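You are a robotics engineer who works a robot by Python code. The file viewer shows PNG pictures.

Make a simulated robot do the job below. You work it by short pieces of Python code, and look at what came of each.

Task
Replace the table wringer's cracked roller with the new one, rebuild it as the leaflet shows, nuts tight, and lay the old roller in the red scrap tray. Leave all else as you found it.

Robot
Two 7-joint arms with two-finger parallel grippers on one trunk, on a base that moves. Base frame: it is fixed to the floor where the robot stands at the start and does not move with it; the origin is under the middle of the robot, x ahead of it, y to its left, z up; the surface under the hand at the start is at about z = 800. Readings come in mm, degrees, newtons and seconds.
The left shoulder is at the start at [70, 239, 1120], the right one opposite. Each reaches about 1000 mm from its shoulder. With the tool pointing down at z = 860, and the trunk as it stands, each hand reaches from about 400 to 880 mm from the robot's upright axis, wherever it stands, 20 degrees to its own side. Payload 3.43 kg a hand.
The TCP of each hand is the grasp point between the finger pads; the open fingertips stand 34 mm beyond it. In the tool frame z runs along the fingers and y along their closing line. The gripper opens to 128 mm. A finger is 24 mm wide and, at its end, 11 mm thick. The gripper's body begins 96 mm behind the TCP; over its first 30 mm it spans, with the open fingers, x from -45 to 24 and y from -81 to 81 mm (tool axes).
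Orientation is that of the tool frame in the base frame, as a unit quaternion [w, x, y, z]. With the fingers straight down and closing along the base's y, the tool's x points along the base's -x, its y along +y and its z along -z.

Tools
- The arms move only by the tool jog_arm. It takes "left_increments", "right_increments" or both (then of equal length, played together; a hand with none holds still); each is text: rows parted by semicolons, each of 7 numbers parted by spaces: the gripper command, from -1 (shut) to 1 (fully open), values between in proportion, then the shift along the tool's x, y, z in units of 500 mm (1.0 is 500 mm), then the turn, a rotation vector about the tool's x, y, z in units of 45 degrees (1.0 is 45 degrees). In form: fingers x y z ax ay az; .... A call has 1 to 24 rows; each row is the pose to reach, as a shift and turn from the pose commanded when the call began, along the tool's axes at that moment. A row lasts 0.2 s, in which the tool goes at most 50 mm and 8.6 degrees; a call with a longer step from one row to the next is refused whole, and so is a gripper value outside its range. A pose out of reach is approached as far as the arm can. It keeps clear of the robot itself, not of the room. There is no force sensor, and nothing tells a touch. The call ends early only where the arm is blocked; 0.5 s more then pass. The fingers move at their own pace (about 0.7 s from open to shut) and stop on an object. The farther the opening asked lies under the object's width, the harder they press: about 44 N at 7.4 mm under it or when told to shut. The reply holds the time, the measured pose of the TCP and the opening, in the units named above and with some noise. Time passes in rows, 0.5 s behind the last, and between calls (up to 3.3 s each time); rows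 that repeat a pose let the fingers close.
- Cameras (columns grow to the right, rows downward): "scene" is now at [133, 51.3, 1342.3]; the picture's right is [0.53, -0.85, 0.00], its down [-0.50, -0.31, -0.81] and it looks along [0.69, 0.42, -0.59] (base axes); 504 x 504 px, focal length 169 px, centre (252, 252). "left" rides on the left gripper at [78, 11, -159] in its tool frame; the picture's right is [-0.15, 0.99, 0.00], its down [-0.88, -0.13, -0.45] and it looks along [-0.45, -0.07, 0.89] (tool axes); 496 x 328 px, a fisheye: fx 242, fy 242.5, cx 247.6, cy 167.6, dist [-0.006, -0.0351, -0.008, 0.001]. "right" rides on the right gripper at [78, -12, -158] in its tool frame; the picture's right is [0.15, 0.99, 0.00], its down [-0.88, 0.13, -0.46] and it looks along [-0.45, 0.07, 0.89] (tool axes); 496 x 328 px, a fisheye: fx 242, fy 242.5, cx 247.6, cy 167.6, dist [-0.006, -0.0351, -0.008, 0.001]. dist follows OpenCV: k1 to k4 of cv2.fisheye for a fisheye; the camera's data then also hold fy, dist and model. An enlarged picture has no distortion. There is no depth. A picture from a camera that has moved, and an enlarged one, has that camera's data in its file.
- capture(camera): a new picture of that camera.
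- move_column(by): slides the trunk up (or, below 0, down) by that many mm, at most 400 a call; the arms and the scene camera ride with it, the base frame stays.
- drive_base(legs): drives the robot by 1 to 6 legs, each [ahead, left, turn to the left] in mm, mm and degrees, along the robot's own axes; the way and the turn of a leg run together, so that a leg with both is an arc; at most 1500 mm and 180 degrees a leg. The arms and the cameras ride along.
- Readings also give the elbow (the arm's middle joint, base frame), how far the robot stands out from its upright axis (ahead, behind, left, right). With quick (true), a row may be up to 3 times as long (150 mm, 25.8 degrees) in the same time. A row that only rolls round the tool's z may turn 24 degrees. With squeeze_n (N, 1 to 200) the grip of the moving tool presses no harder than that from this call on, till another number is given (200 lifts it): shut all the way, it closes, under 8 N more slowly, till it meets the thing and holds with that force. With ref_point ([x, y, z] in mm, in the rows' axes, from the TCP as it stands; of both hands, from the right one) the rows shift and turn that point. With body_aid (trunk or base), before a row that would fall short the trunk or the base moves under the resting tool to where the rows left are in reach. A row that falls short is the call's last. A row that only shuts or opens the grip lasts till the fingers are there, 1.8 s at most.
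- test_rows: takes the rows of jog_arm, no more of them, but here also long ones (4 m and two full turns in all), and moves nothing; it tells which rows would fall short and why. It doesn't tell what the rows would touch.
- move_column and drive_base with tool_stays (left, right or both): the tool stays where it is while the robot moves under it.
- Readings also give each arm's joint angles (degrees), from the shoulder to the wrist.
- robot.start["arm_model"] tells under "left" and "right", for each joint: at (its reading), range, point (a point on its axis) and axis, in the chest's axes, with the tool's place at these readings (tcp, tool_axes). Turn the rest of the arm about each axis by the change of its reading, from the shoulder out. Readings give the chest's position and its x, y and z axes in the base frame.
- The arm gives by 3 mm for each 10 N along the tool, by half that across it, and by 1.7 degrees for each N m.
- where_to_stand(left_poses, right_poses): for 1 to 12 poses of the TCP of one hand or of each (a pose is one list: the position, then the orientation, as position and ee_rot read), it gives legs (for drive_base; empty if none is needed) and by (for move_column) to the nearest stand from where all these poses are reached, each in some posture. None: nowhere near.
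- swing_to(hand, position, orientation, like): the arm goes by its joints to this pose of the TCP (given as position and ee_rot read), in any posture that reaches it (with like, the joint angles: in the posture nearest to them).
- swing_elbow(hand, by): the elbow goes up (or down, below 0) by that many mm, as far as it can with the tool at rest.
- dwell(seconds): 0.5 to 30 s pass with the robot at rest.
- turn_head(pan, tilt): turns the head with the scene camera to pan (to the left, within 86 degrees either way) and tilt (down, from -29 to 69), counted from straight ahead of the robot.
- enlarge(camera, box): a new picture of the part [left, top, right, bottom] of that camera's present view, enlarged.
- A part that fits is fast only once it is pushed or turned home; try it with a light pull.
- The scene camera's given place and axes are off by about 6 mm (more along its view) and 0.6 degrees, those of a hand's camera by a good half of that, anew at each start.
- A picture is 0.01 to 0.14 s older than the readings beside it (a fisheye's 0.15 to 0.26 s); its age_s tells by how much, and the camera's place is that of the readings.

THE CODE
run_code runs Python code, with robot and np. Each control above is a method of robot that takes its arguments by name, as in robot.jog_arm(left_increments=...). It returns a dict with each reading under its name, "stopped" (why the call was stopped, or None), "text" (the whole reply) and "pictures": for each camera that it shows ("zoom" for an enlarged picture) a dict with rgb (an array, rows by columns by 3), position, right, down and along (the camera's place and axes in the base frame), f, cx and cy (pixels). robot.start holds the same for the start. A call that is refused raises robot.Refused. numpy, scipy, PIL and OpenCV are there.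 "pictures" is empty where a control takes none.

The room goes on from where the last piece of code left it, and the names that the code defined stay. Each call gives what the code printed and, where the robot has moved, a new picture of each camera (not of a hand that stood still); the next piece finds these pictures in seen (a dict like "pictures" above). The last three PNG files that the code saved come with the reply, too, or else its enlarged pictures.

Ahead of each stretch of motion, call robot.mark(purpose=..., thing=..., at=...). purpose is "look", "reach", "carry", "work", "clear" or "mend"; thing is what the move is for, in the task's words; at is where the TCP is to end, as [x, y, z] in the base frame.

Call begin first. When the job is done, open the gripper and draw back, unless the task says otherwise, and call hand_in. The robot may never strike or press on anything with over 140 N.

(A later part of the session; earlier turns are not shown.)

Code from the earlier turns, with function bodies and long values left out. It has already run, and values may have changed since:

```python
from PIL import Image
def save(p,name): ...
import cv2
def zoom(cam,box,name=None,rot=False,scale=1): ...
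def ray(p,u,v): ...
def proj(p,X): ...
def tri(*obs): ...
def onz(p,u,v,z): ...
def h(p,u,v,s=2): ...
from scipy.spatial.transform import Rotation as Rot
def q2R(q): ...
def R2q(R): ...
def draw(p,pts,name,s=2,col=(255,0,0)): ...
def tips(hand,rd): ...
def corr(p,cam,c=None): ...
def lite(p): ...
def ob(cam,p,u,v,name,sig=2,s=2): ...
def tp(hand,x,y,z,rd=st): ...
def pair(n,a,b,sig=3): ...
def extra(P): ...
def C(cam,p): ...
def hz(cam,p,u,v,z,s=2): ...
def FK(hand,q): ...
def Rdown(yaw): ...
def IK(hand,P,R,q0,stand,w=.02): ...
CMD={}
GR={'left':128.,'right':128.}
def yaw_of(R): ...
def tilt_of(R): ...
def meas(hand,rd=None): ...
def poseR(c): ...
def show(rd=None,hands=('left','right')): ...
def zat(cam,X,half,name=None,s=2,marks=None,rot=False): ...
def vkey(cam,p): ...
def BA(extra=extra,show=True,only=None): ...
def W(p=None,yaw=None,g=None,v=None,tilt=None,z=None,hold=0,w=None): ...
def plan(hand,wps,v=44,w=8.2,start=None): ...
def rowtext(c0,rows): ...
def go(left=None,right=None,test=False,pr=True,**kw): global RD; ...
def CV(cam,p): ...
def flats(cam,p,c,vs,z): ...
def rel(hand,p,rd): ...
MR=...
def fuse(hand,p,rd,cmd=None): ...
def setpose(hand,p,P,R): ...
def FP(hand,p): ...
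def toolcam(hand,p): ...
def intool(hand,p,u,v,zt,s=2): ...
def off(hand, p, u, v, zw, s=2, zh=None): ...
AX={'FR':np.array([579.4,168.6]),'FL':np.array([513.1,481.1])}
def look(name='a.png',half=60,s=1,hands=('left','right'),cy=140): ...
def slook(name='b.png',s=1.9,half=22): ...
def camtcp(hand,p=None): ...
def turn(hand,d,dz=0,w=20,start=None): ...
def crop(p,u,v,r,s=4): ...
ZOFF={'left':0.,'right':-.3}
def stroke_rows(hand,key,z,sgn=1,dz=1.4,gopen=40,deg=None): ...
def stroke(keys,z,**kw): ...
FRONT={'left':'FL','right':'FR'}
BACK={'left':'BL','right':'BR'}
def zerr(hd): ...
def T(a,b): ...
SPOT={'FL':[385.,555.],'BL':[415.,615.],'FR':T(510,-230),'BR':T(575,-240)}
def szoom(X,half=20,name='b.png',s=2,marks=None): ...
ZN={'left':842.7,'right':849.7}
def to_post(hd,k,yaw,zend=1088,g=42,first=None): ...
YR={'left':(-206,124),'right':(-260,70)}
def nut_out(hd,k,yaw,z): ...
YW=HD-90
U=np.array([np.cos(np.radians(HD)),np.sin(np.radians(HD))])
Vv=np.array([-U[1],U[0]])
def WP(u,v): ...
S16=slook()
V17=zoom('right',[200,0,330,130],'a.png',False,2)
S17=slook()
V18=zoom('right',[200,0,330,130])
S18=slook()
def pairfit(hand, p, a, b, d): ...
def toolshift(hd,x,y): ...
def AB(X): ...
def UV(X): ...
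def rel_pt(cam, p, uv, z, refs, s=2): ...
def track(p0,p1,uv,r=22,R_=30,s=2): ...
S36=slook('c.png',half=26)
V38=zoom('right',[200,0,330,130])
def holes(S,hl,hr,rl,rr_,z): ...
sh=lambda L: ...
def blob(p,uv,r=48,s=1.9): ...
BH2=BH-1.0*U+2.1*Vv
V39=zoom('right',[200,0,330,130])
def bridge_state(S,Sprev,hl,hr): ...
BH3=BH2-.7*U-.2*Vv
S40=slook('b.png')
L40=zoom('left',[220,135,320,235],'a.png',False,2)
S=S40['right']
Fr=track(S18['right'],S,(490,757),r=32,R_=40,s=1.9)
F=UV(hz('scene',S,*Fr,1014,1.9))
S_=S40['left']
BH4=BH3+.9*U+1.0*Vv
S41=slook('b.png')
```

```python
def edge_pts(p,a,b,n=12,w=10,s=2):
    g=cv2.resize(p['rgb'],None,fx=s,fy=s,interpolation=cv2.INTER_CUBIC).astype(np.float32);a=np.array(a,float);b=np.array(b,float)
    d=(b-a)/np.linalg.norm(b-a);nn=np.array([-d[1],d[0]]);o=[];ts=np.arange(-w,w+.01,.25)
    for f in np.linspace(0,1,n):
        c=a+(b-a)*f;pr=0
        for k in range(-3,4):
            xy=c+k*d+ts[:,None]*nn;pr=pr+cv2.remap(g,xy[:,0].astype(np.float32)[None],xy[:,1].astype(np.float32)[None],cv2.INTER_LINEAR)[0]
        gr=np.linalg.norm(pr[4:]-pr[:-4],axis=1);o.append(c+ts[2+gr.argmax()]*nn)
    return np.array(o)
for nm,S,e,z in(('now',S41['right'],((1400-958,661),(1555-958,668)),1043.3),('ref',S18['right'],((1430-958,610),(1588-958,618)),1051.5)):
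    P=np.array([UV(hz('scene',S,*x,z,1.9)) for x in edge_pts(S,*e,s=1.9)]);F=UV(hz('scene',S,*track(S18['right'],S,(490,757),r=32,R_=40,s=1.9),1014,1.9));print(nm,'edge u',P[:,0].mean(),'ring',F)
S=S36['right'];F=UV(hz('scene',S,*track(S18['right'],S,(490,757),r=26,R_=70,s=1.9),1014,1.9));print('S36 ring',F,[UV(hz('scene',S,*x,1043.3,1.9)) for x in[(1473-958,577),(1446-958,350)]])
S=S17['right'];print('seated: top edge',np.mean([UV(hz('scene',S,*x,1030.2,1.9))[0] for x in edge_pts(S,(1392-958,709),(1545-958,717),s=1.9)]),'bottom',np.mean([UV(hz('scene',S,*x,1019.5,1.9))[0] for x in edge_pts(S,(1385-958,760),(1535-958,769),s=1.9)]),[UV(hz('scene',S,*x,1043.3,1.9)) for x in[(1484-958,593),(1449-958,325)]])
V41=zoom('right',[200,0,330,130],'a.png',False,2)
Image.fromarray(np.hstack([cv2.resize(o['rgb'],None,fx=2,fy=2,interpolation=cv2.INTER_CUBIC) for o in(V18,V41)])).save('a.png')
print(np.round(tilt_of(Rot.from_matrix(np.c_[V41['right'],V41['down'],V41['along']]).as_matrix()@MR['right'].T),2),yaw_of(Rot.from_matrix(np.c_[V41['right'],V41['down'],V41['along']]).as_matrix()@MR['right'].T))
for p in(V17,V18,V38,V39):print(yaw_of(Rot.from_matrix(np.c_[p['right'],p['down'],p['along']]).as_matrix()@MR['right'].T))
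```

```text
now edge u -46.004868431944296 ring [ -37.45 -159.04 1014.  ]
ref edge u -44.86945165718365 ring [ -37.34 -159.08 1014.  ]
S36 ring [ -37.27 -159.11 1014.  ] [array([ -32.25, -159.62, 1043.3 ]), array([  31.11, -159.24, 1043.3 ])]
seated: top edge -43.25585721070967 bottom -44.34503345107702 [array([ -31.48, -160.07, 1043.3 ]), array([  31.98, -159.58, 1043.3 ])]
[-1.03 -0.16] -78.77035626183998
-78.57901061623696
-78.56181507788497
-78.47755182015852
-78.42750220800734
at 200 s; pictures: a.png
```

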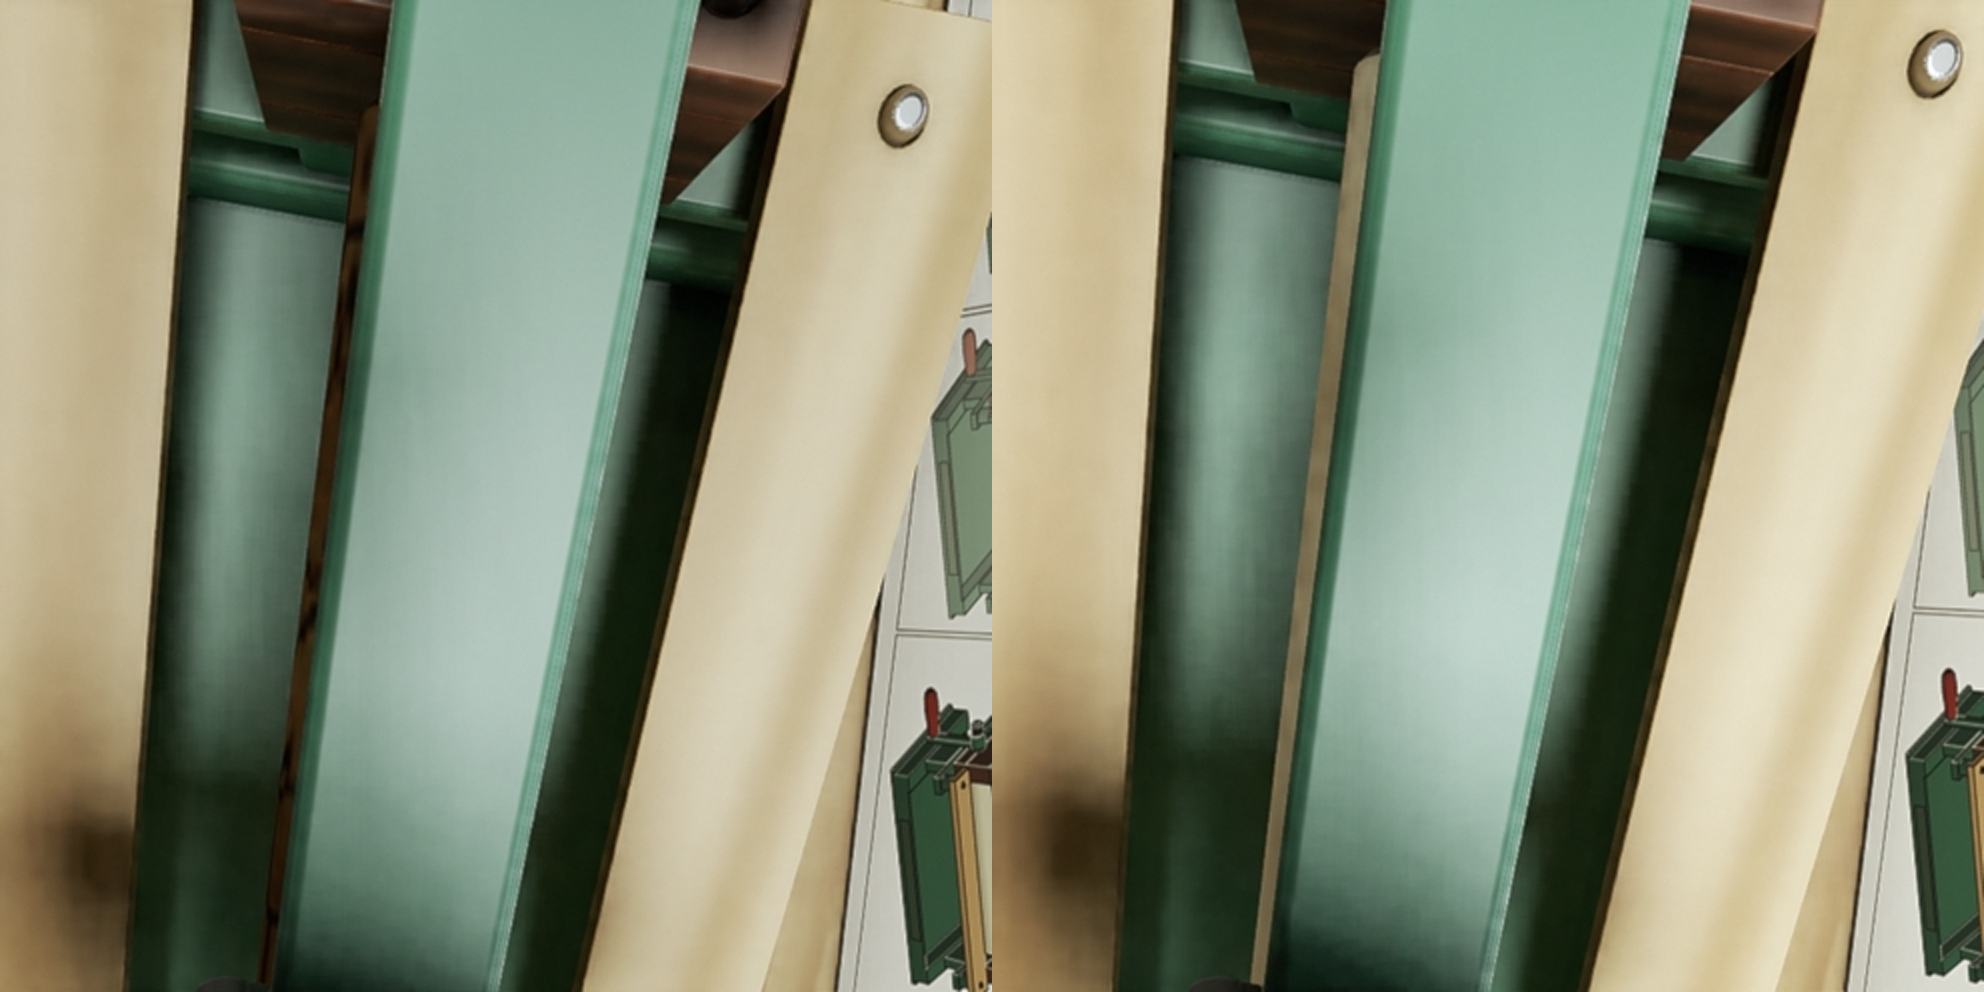

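```python
BH5=BH4+.9*U-.3*Vv
go(right=plan('right',[W([*BH5,1080],yaw=YW+.1,hold=2),W(z=1073)],v=3));print(zerr('right'))
S42=slook('b.png');L42=zoom('left',[220,135,320,235],'a.png',False,2)
```

```text
t 202.5 stopped None chest [23.1, 137.9, 1225.3] base [17.6, 131.3, 15.6]
  right [576.0, 331.8, 1073.7, -78.4, -0.2, -0.1] err [-0.72, -2.33, 0.7, -0.09, -0.23, -0.11] w 31.8 j [96, 10, -84, 89, -85, 97, -6]
0.6899982172217278
at 202 s; pictures: scene, b.png, a.png
```

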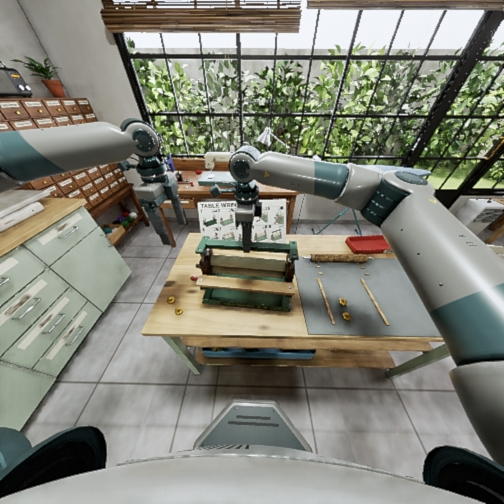

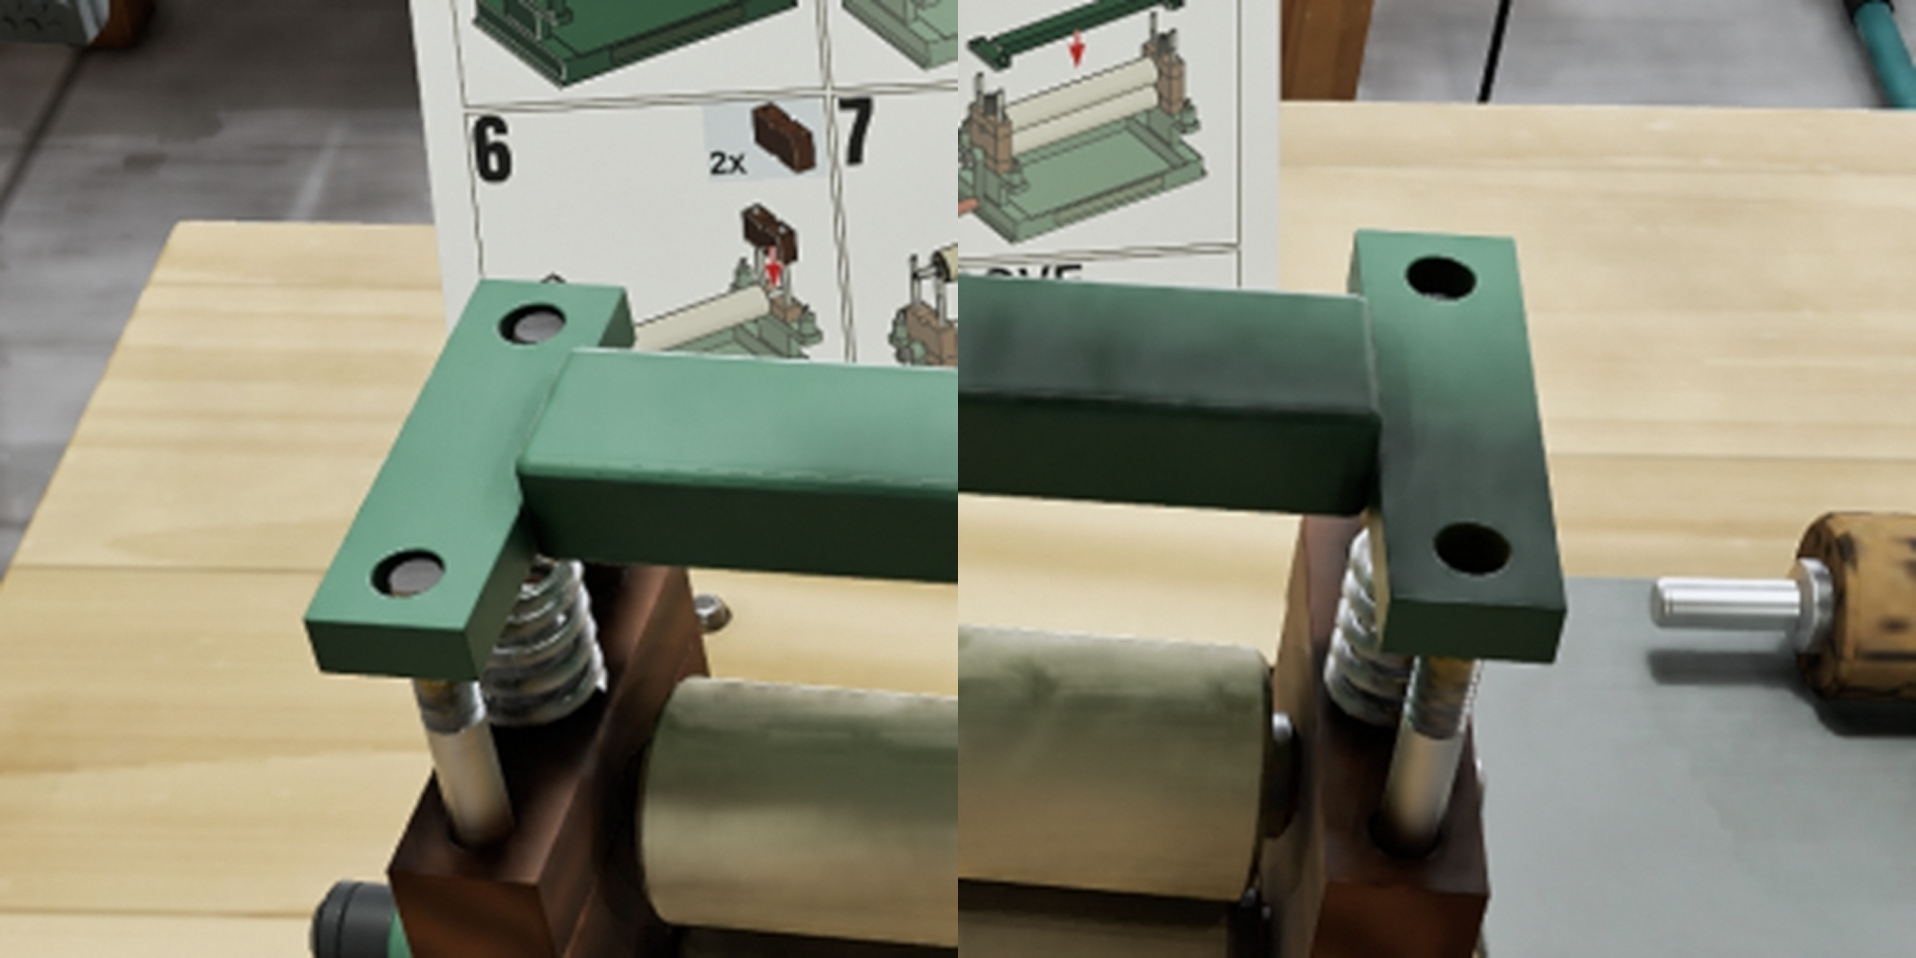

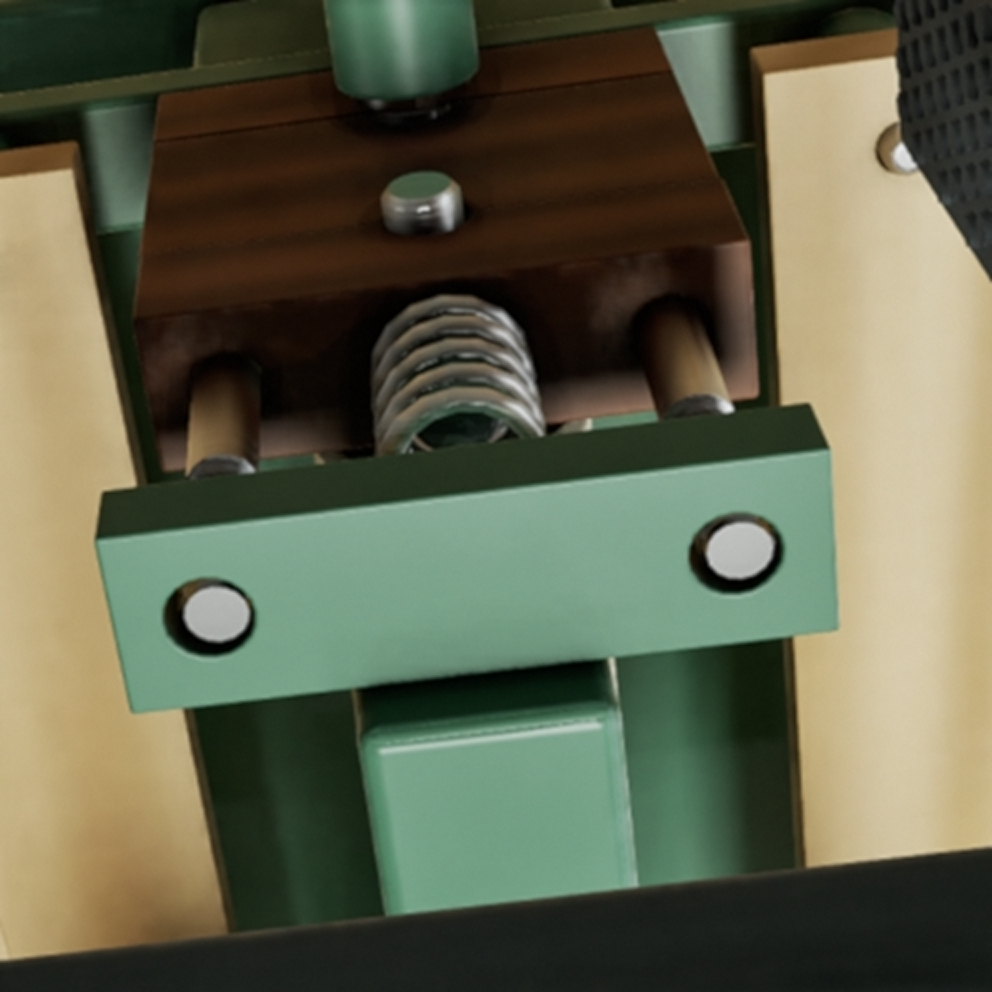

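```python
robot.mark(purpose='carry',thing='bridge',at=[*BH5,1056])
go(right=plan('right',[W([*(BH5+.2*U-.4*Vv),1056.3])],v=4));print(zerr('right'))
S43=slook('b.png');L43=zoom('left',[220,135,320,235],'a.png',False,2)
```

```text
t 203.9 stopped None chest [22.5, 137.6, 1225.4] base [17.6, 131.2, 15.6]
  right [577.4, 332.7, 1058.2, -78.6, 0.4, 0.1] err [0.4, -1.08, 1.9, -0.25, 0.4, 0.12] w 31.8 j [94, 10, -85, 90, -86, 95, -6]
1.8949224689029052
at 204 s; pictures: scene, right, b.png, a.png
```

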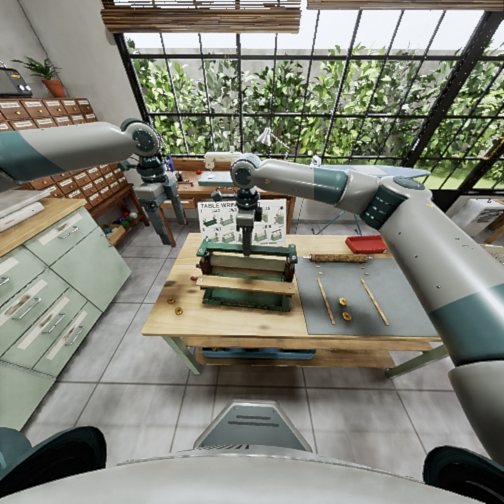

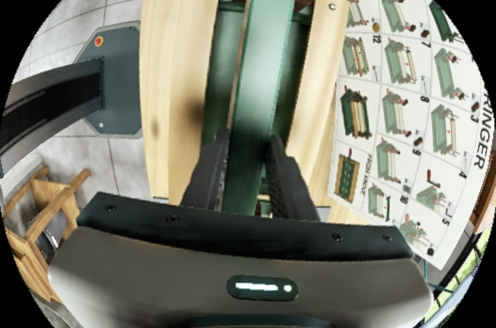

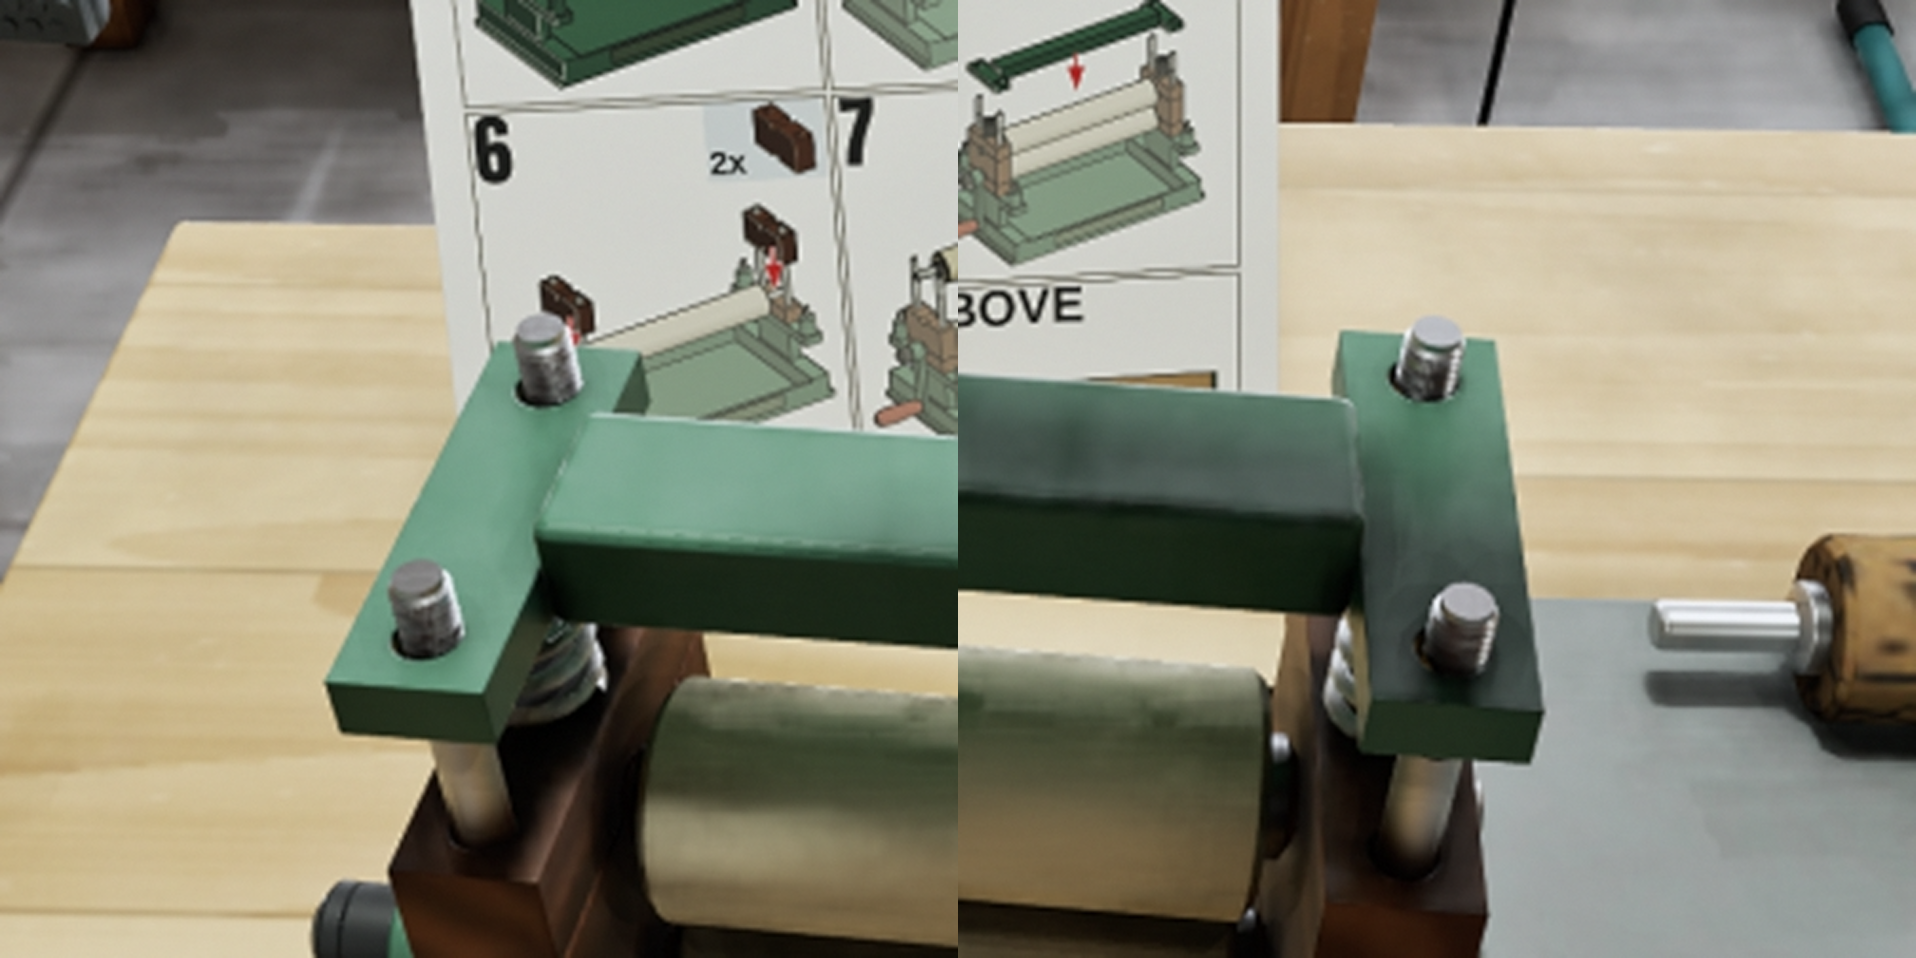

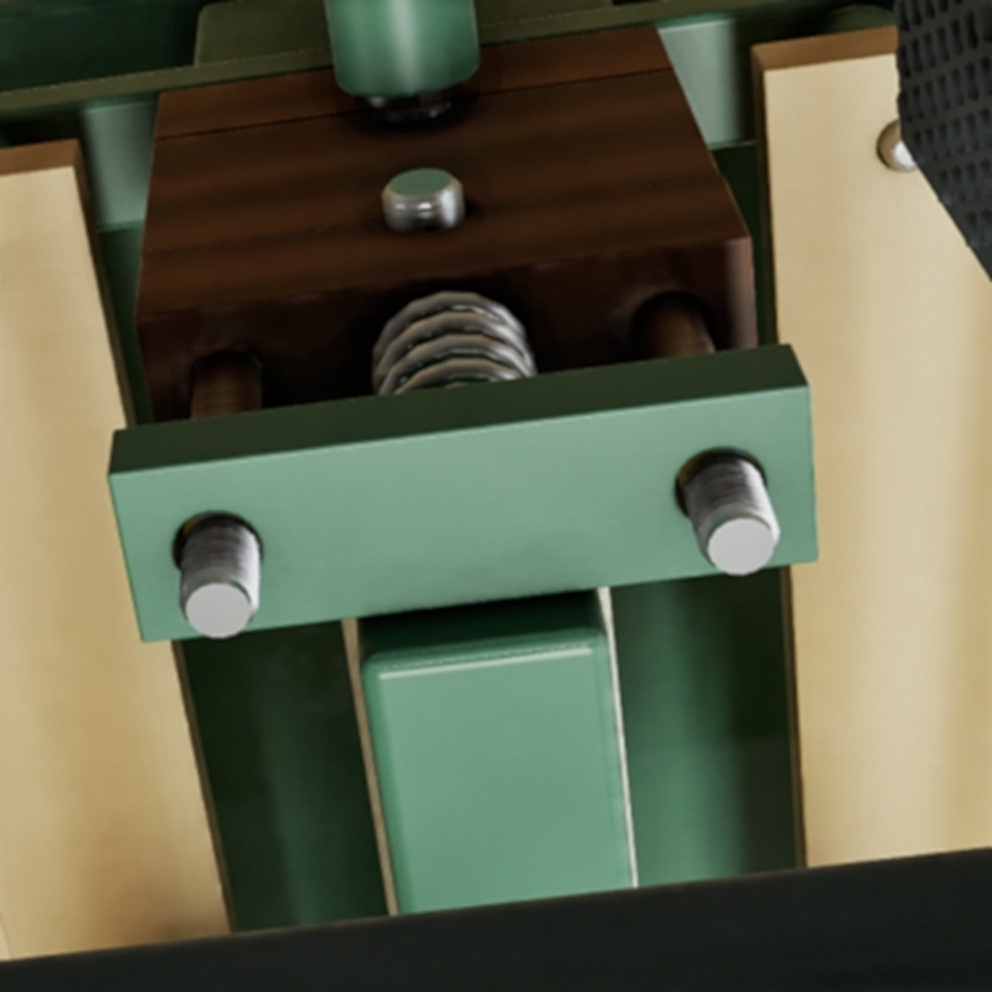

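```python
robot.mark(purpose='reach',thing='back nuts',at=[*SPOT['BR'],851])
NB={'left':np.array([414.2,613.5]),'right':np.array([619.5,-59.2])}
p0=CMD['right'][:2].copy();l0=CMD['left'][:2].copy()
rr=plan('right',[W(z=1057.5,g=52,hold=1),W(z=1092,v=25),W([*(p0*.9+NB['right']*.1),1106]),W([*(p0*.22+NB['right']*.78),1092],yaw=-45,g=44),W([*NB['right'],1030],yaw=-28),W(z=905,yaw=-1),W(z=872,v=22)])
ll=plan('left',[W(hold=5),W([*NB['left'],1060],yaw=-35,g=44),W(z=900,yaw=22),W(z=866,v=22)])
go(left=ll,right=rr);print(camtcp('left'),camtcp('right'))
V44=look(s=2,half=50,cy=140);S44=slook()
```

```text
t 209.3 stopped None chest [22.1, 134.5, 1224.3] base [17.6, 131.2, 15.6]
  left [414.2, 612.8, 867.2, 22.1, 0.0, -0.1] err [0.0, -0.7, 1.2, 0.15, 0.02, -0.11] w 43.7 j [93, 61, -114, 116, 81, -70, 63]
  right [616.6, -62.2, 874.1, -1.3, -0.2, 0.1] err [-2.9, -3.0, 2.1, -0.26, -0.23, 0.12] w 44.5 j [74, 61, -88, 114, -102, 82, -110]
[417.18 614.27 866.99] [615.19 -60.41 873.76]
at 209 s; pictures: scene, right, left, a.png, b.png
```

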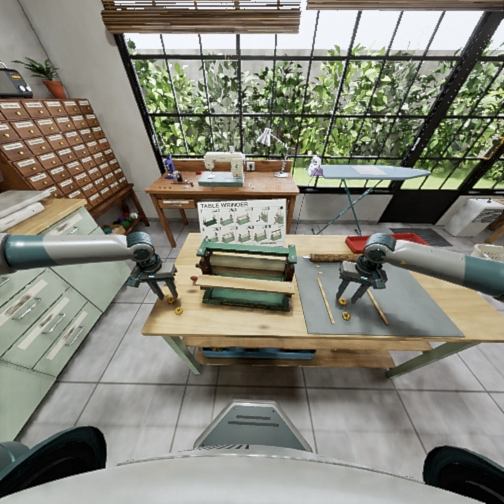

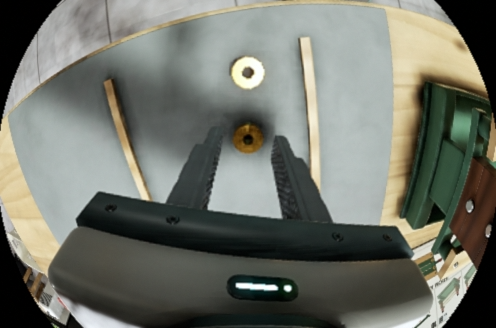

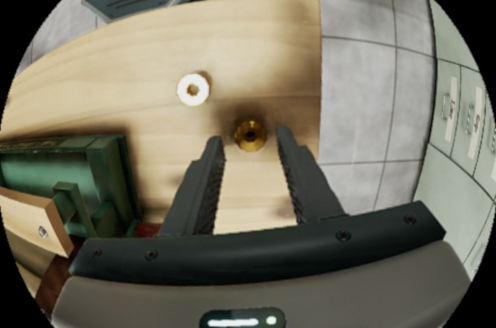

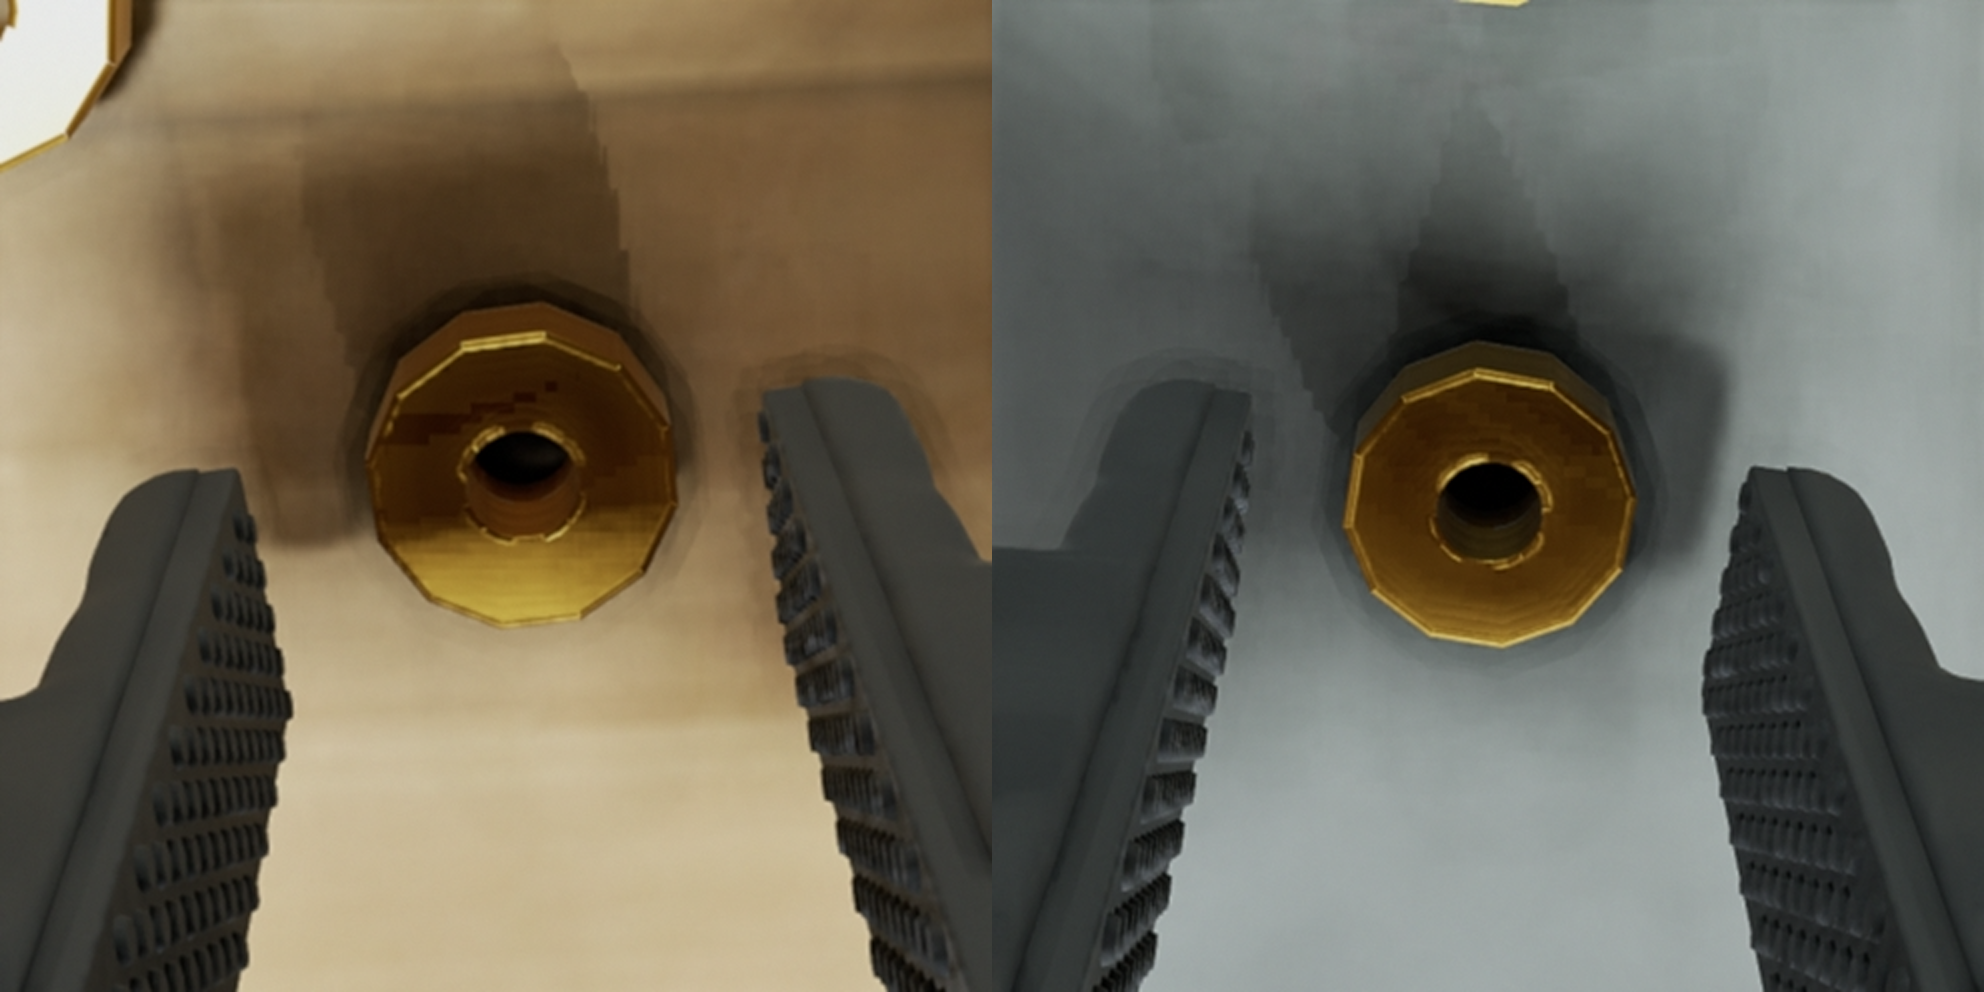

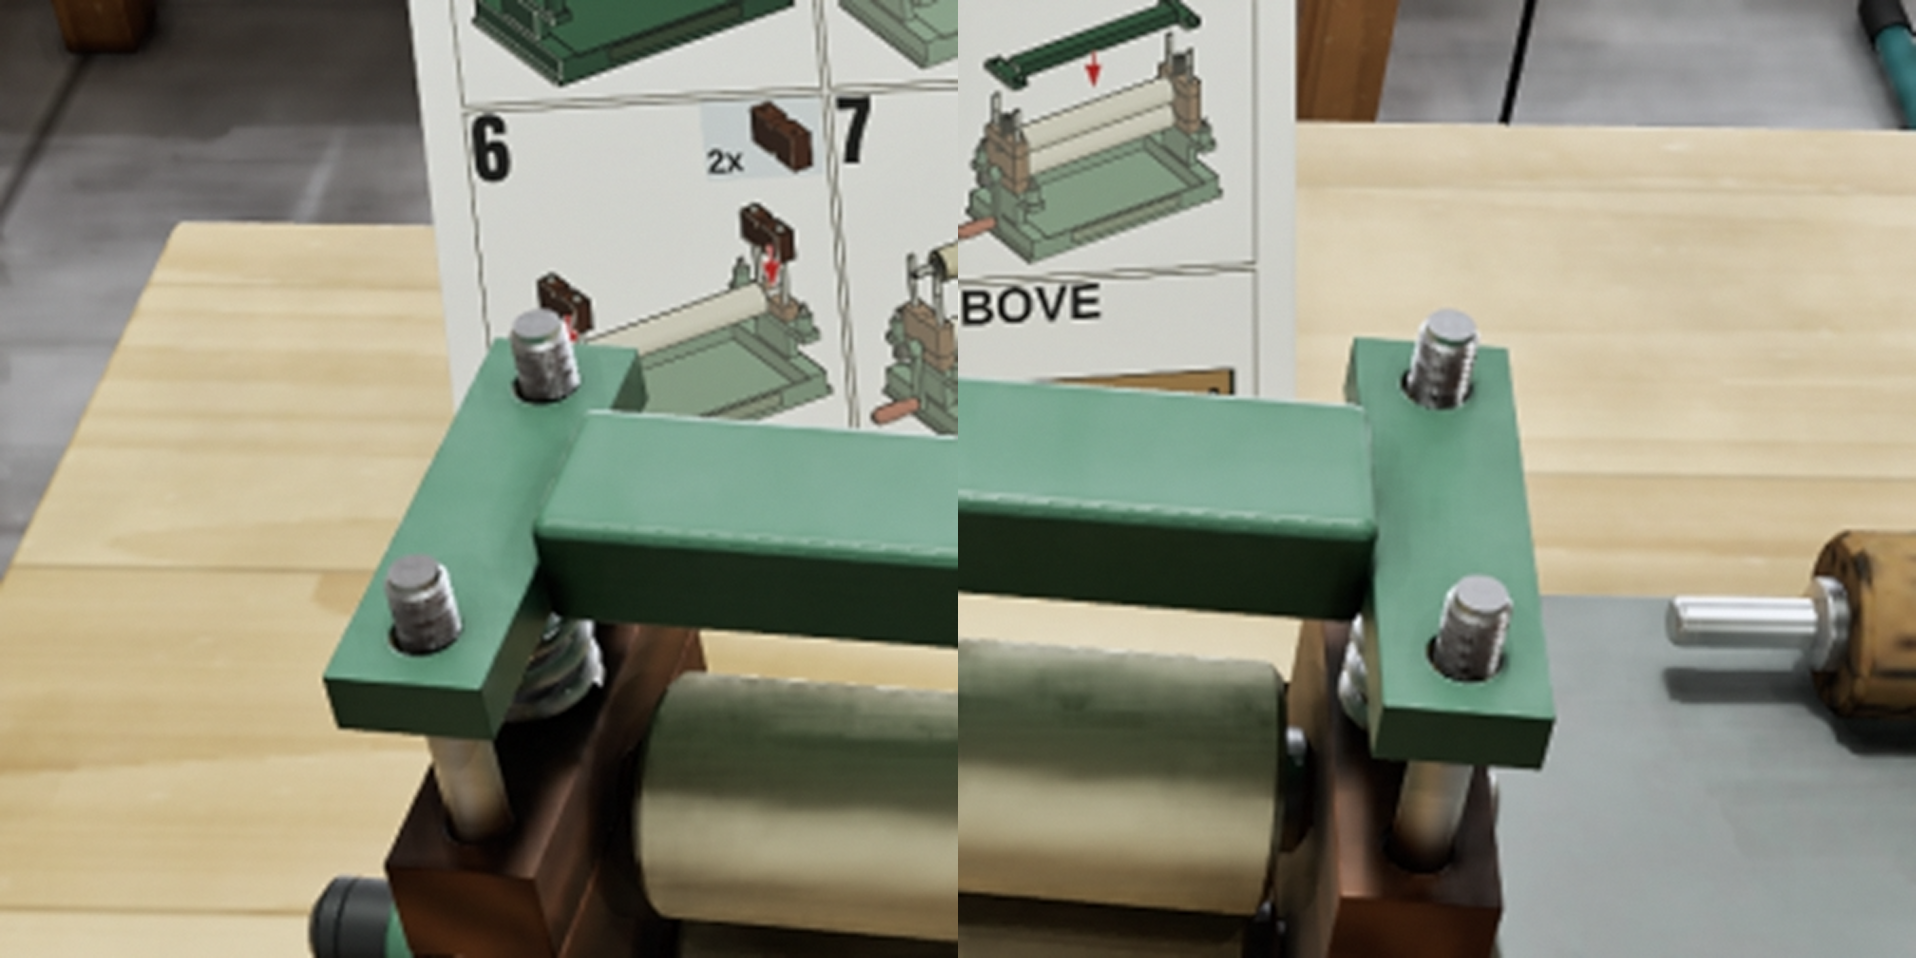

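```python
import inspect
print(CMD,GR,YR,AX,ZOFF,ZN,FRONT,BACK)
print(off('left',V44['left'],522,483,815), off('right',V44['right'],497,510,821.6))
```

```text
{'right': array([619.5, -59.2, 872. ,  -1. ,   0. ,   0. ]), 'left': array([414.2, 613.5, 866. ,  22. ,   0. ,   0. ])} {'left': np.float64(44.0), 'right': np.float64(44.0)} {'left': (-206, 124), 'right': (-260, 70)} {'FR': array([579.4, 168.6]), 'FL': array([513.1, 481.1]), 'BR': array([642.13, 182.41]), 'BL': array([578.25, 496.04])} {'left': 0.0, 'right': -0.3} {'left': 842.7, 'right': 849.7} {'left': 'FL', 'right': 'FR'} {'left': 'BL', 'right': 'BR'}
[-0.71  0.3 ] [2.34 0.62]
at 209 s; pictures: none, as the robot has not moved
```

```python
V45=look('a.png',s=2,half=70,cy=140)
full=robot.capture(camera='scene')['pictures']['scene']
Image.fromarray(cv2.resize(full['rgb'],None,fx=2,fy=2,interpolation=cv2.INTER_CUBIC)).save('b.png')
print(zerr('left'),zerr('right'))
```

```text
1.0946973929550268 1.9324581553576081
at 209 s; pictures: a.png, b.png
```

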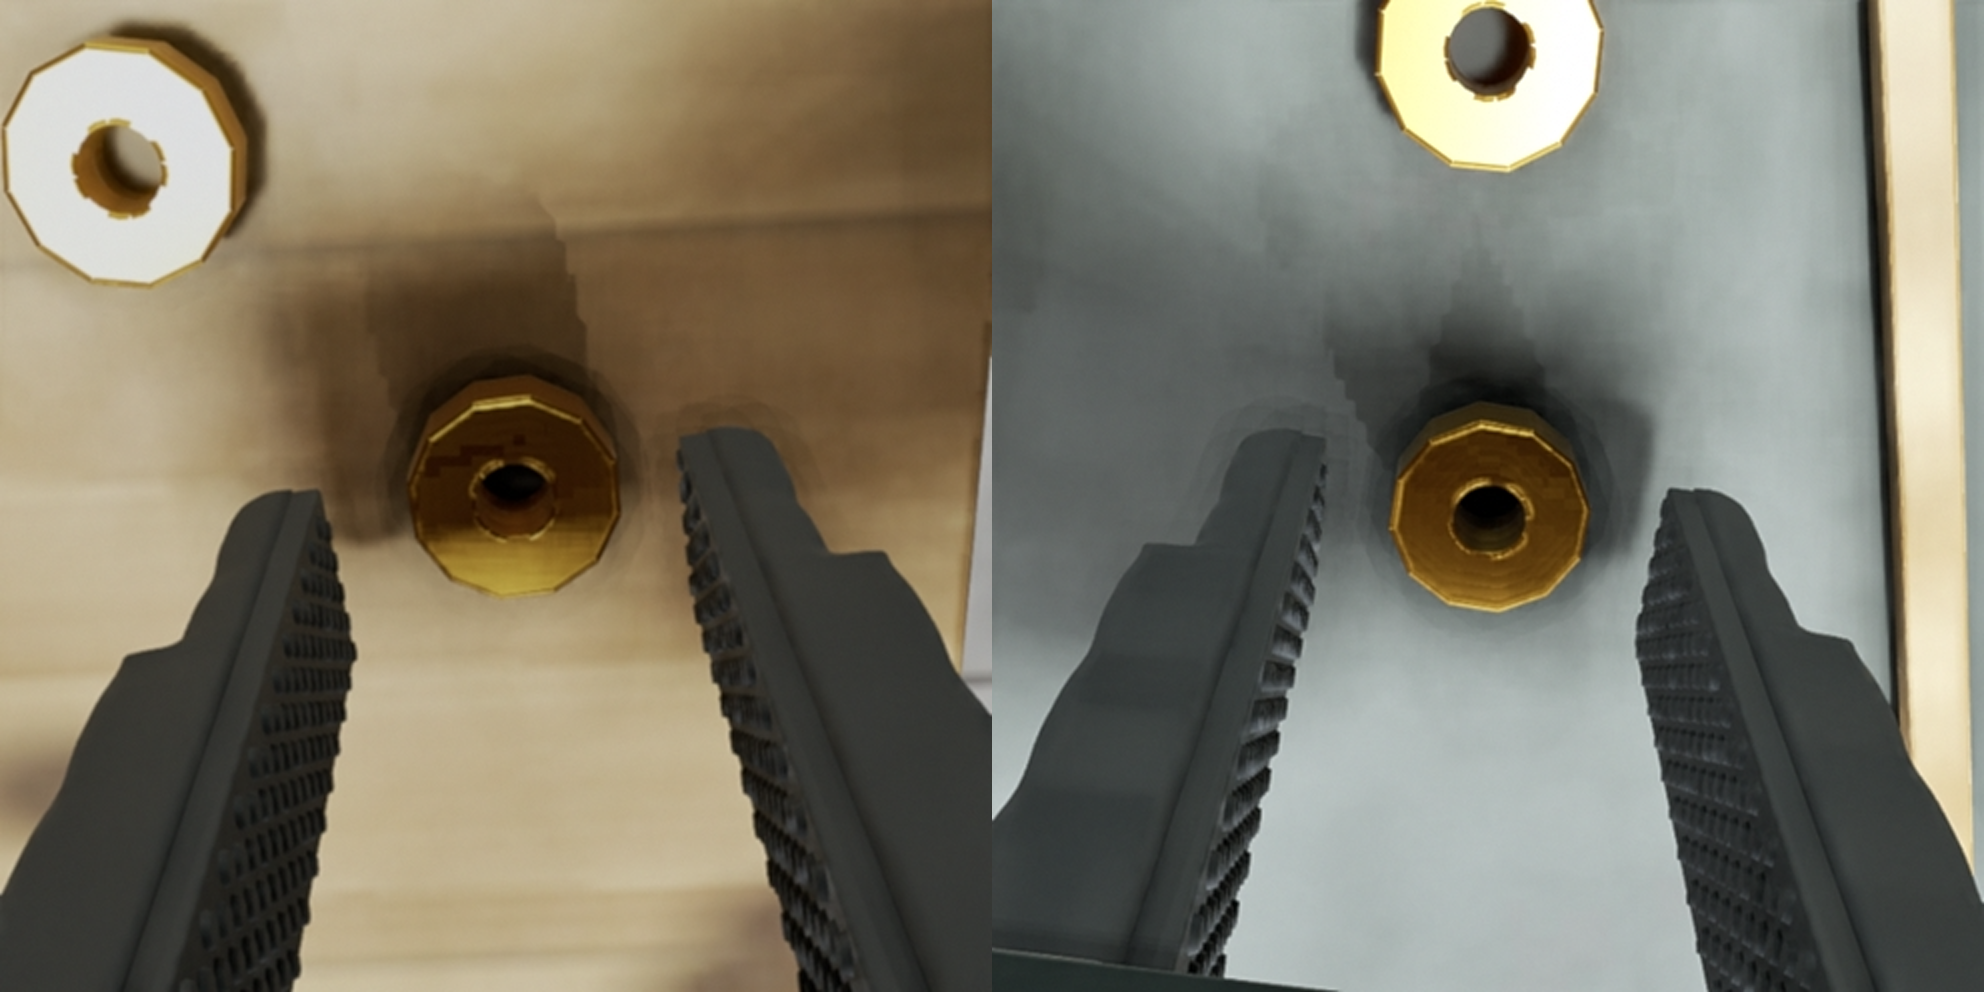

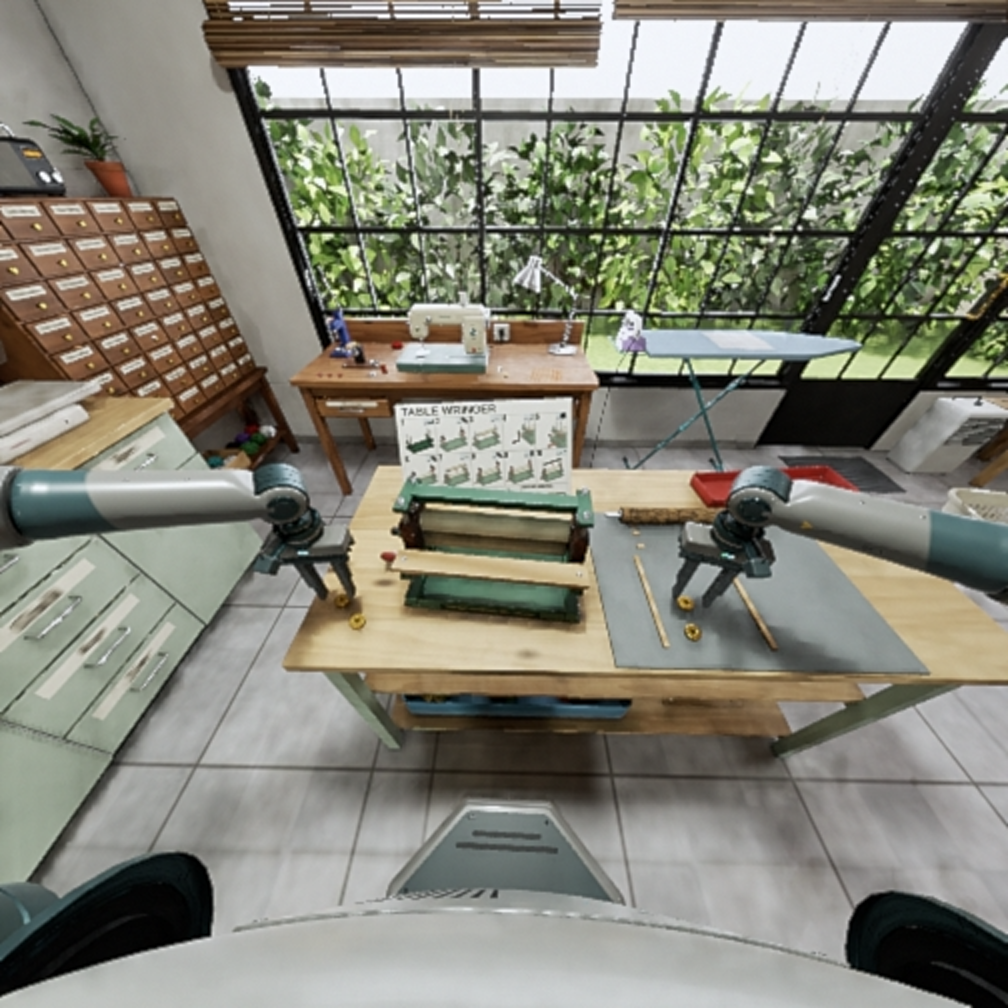

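```python
pl=CMD['left'][:2]+[-0.7,0.3];pr_=CMD['right'][:2]+[2.3,0.6]
robot.mark(purpose='reach',thing='back nuts',at=[float(pl[0]),float(pl[1]),843.0])
L=plan('left',[W([*pl,852],v=12),W(z=842.7,v=8,hold=1),W(g=0)])
R=plan('right',[W([*pr_,858],v=12),W(z=848.8,v=8,hold=1),W(g=0)])
go(left=L,right=R)
V46=look('a.png',s=2,half=50,cy=140)
print(zerr('left'),zerr('right'))
```

```text
t 211.3 stopped None chest [22.2, 134.5, 1224.3] base [17.6, 131.2, 15.6]
  left [412.5, 613.8, 842.4, 22.1, 0.0, 0.0] err [-1.0, 0.0, -0.3, 0.15, 0.0, 0.0] w 29.1 j [91, 60, -115, 115, 79, -68, 63]
  right [619.5, -61.7, 848.6, -1.3, -0.2, 0.1] err [-2.3, -3.1, -0.2, -0.26, -0.23, 0.12] w 28.7 j [72, 60, -89, 112, -104, 80, -110]
-0.011971726101364766 -0.32137239385497196
at 211 s; pictures: scene, right, left, a.png
```

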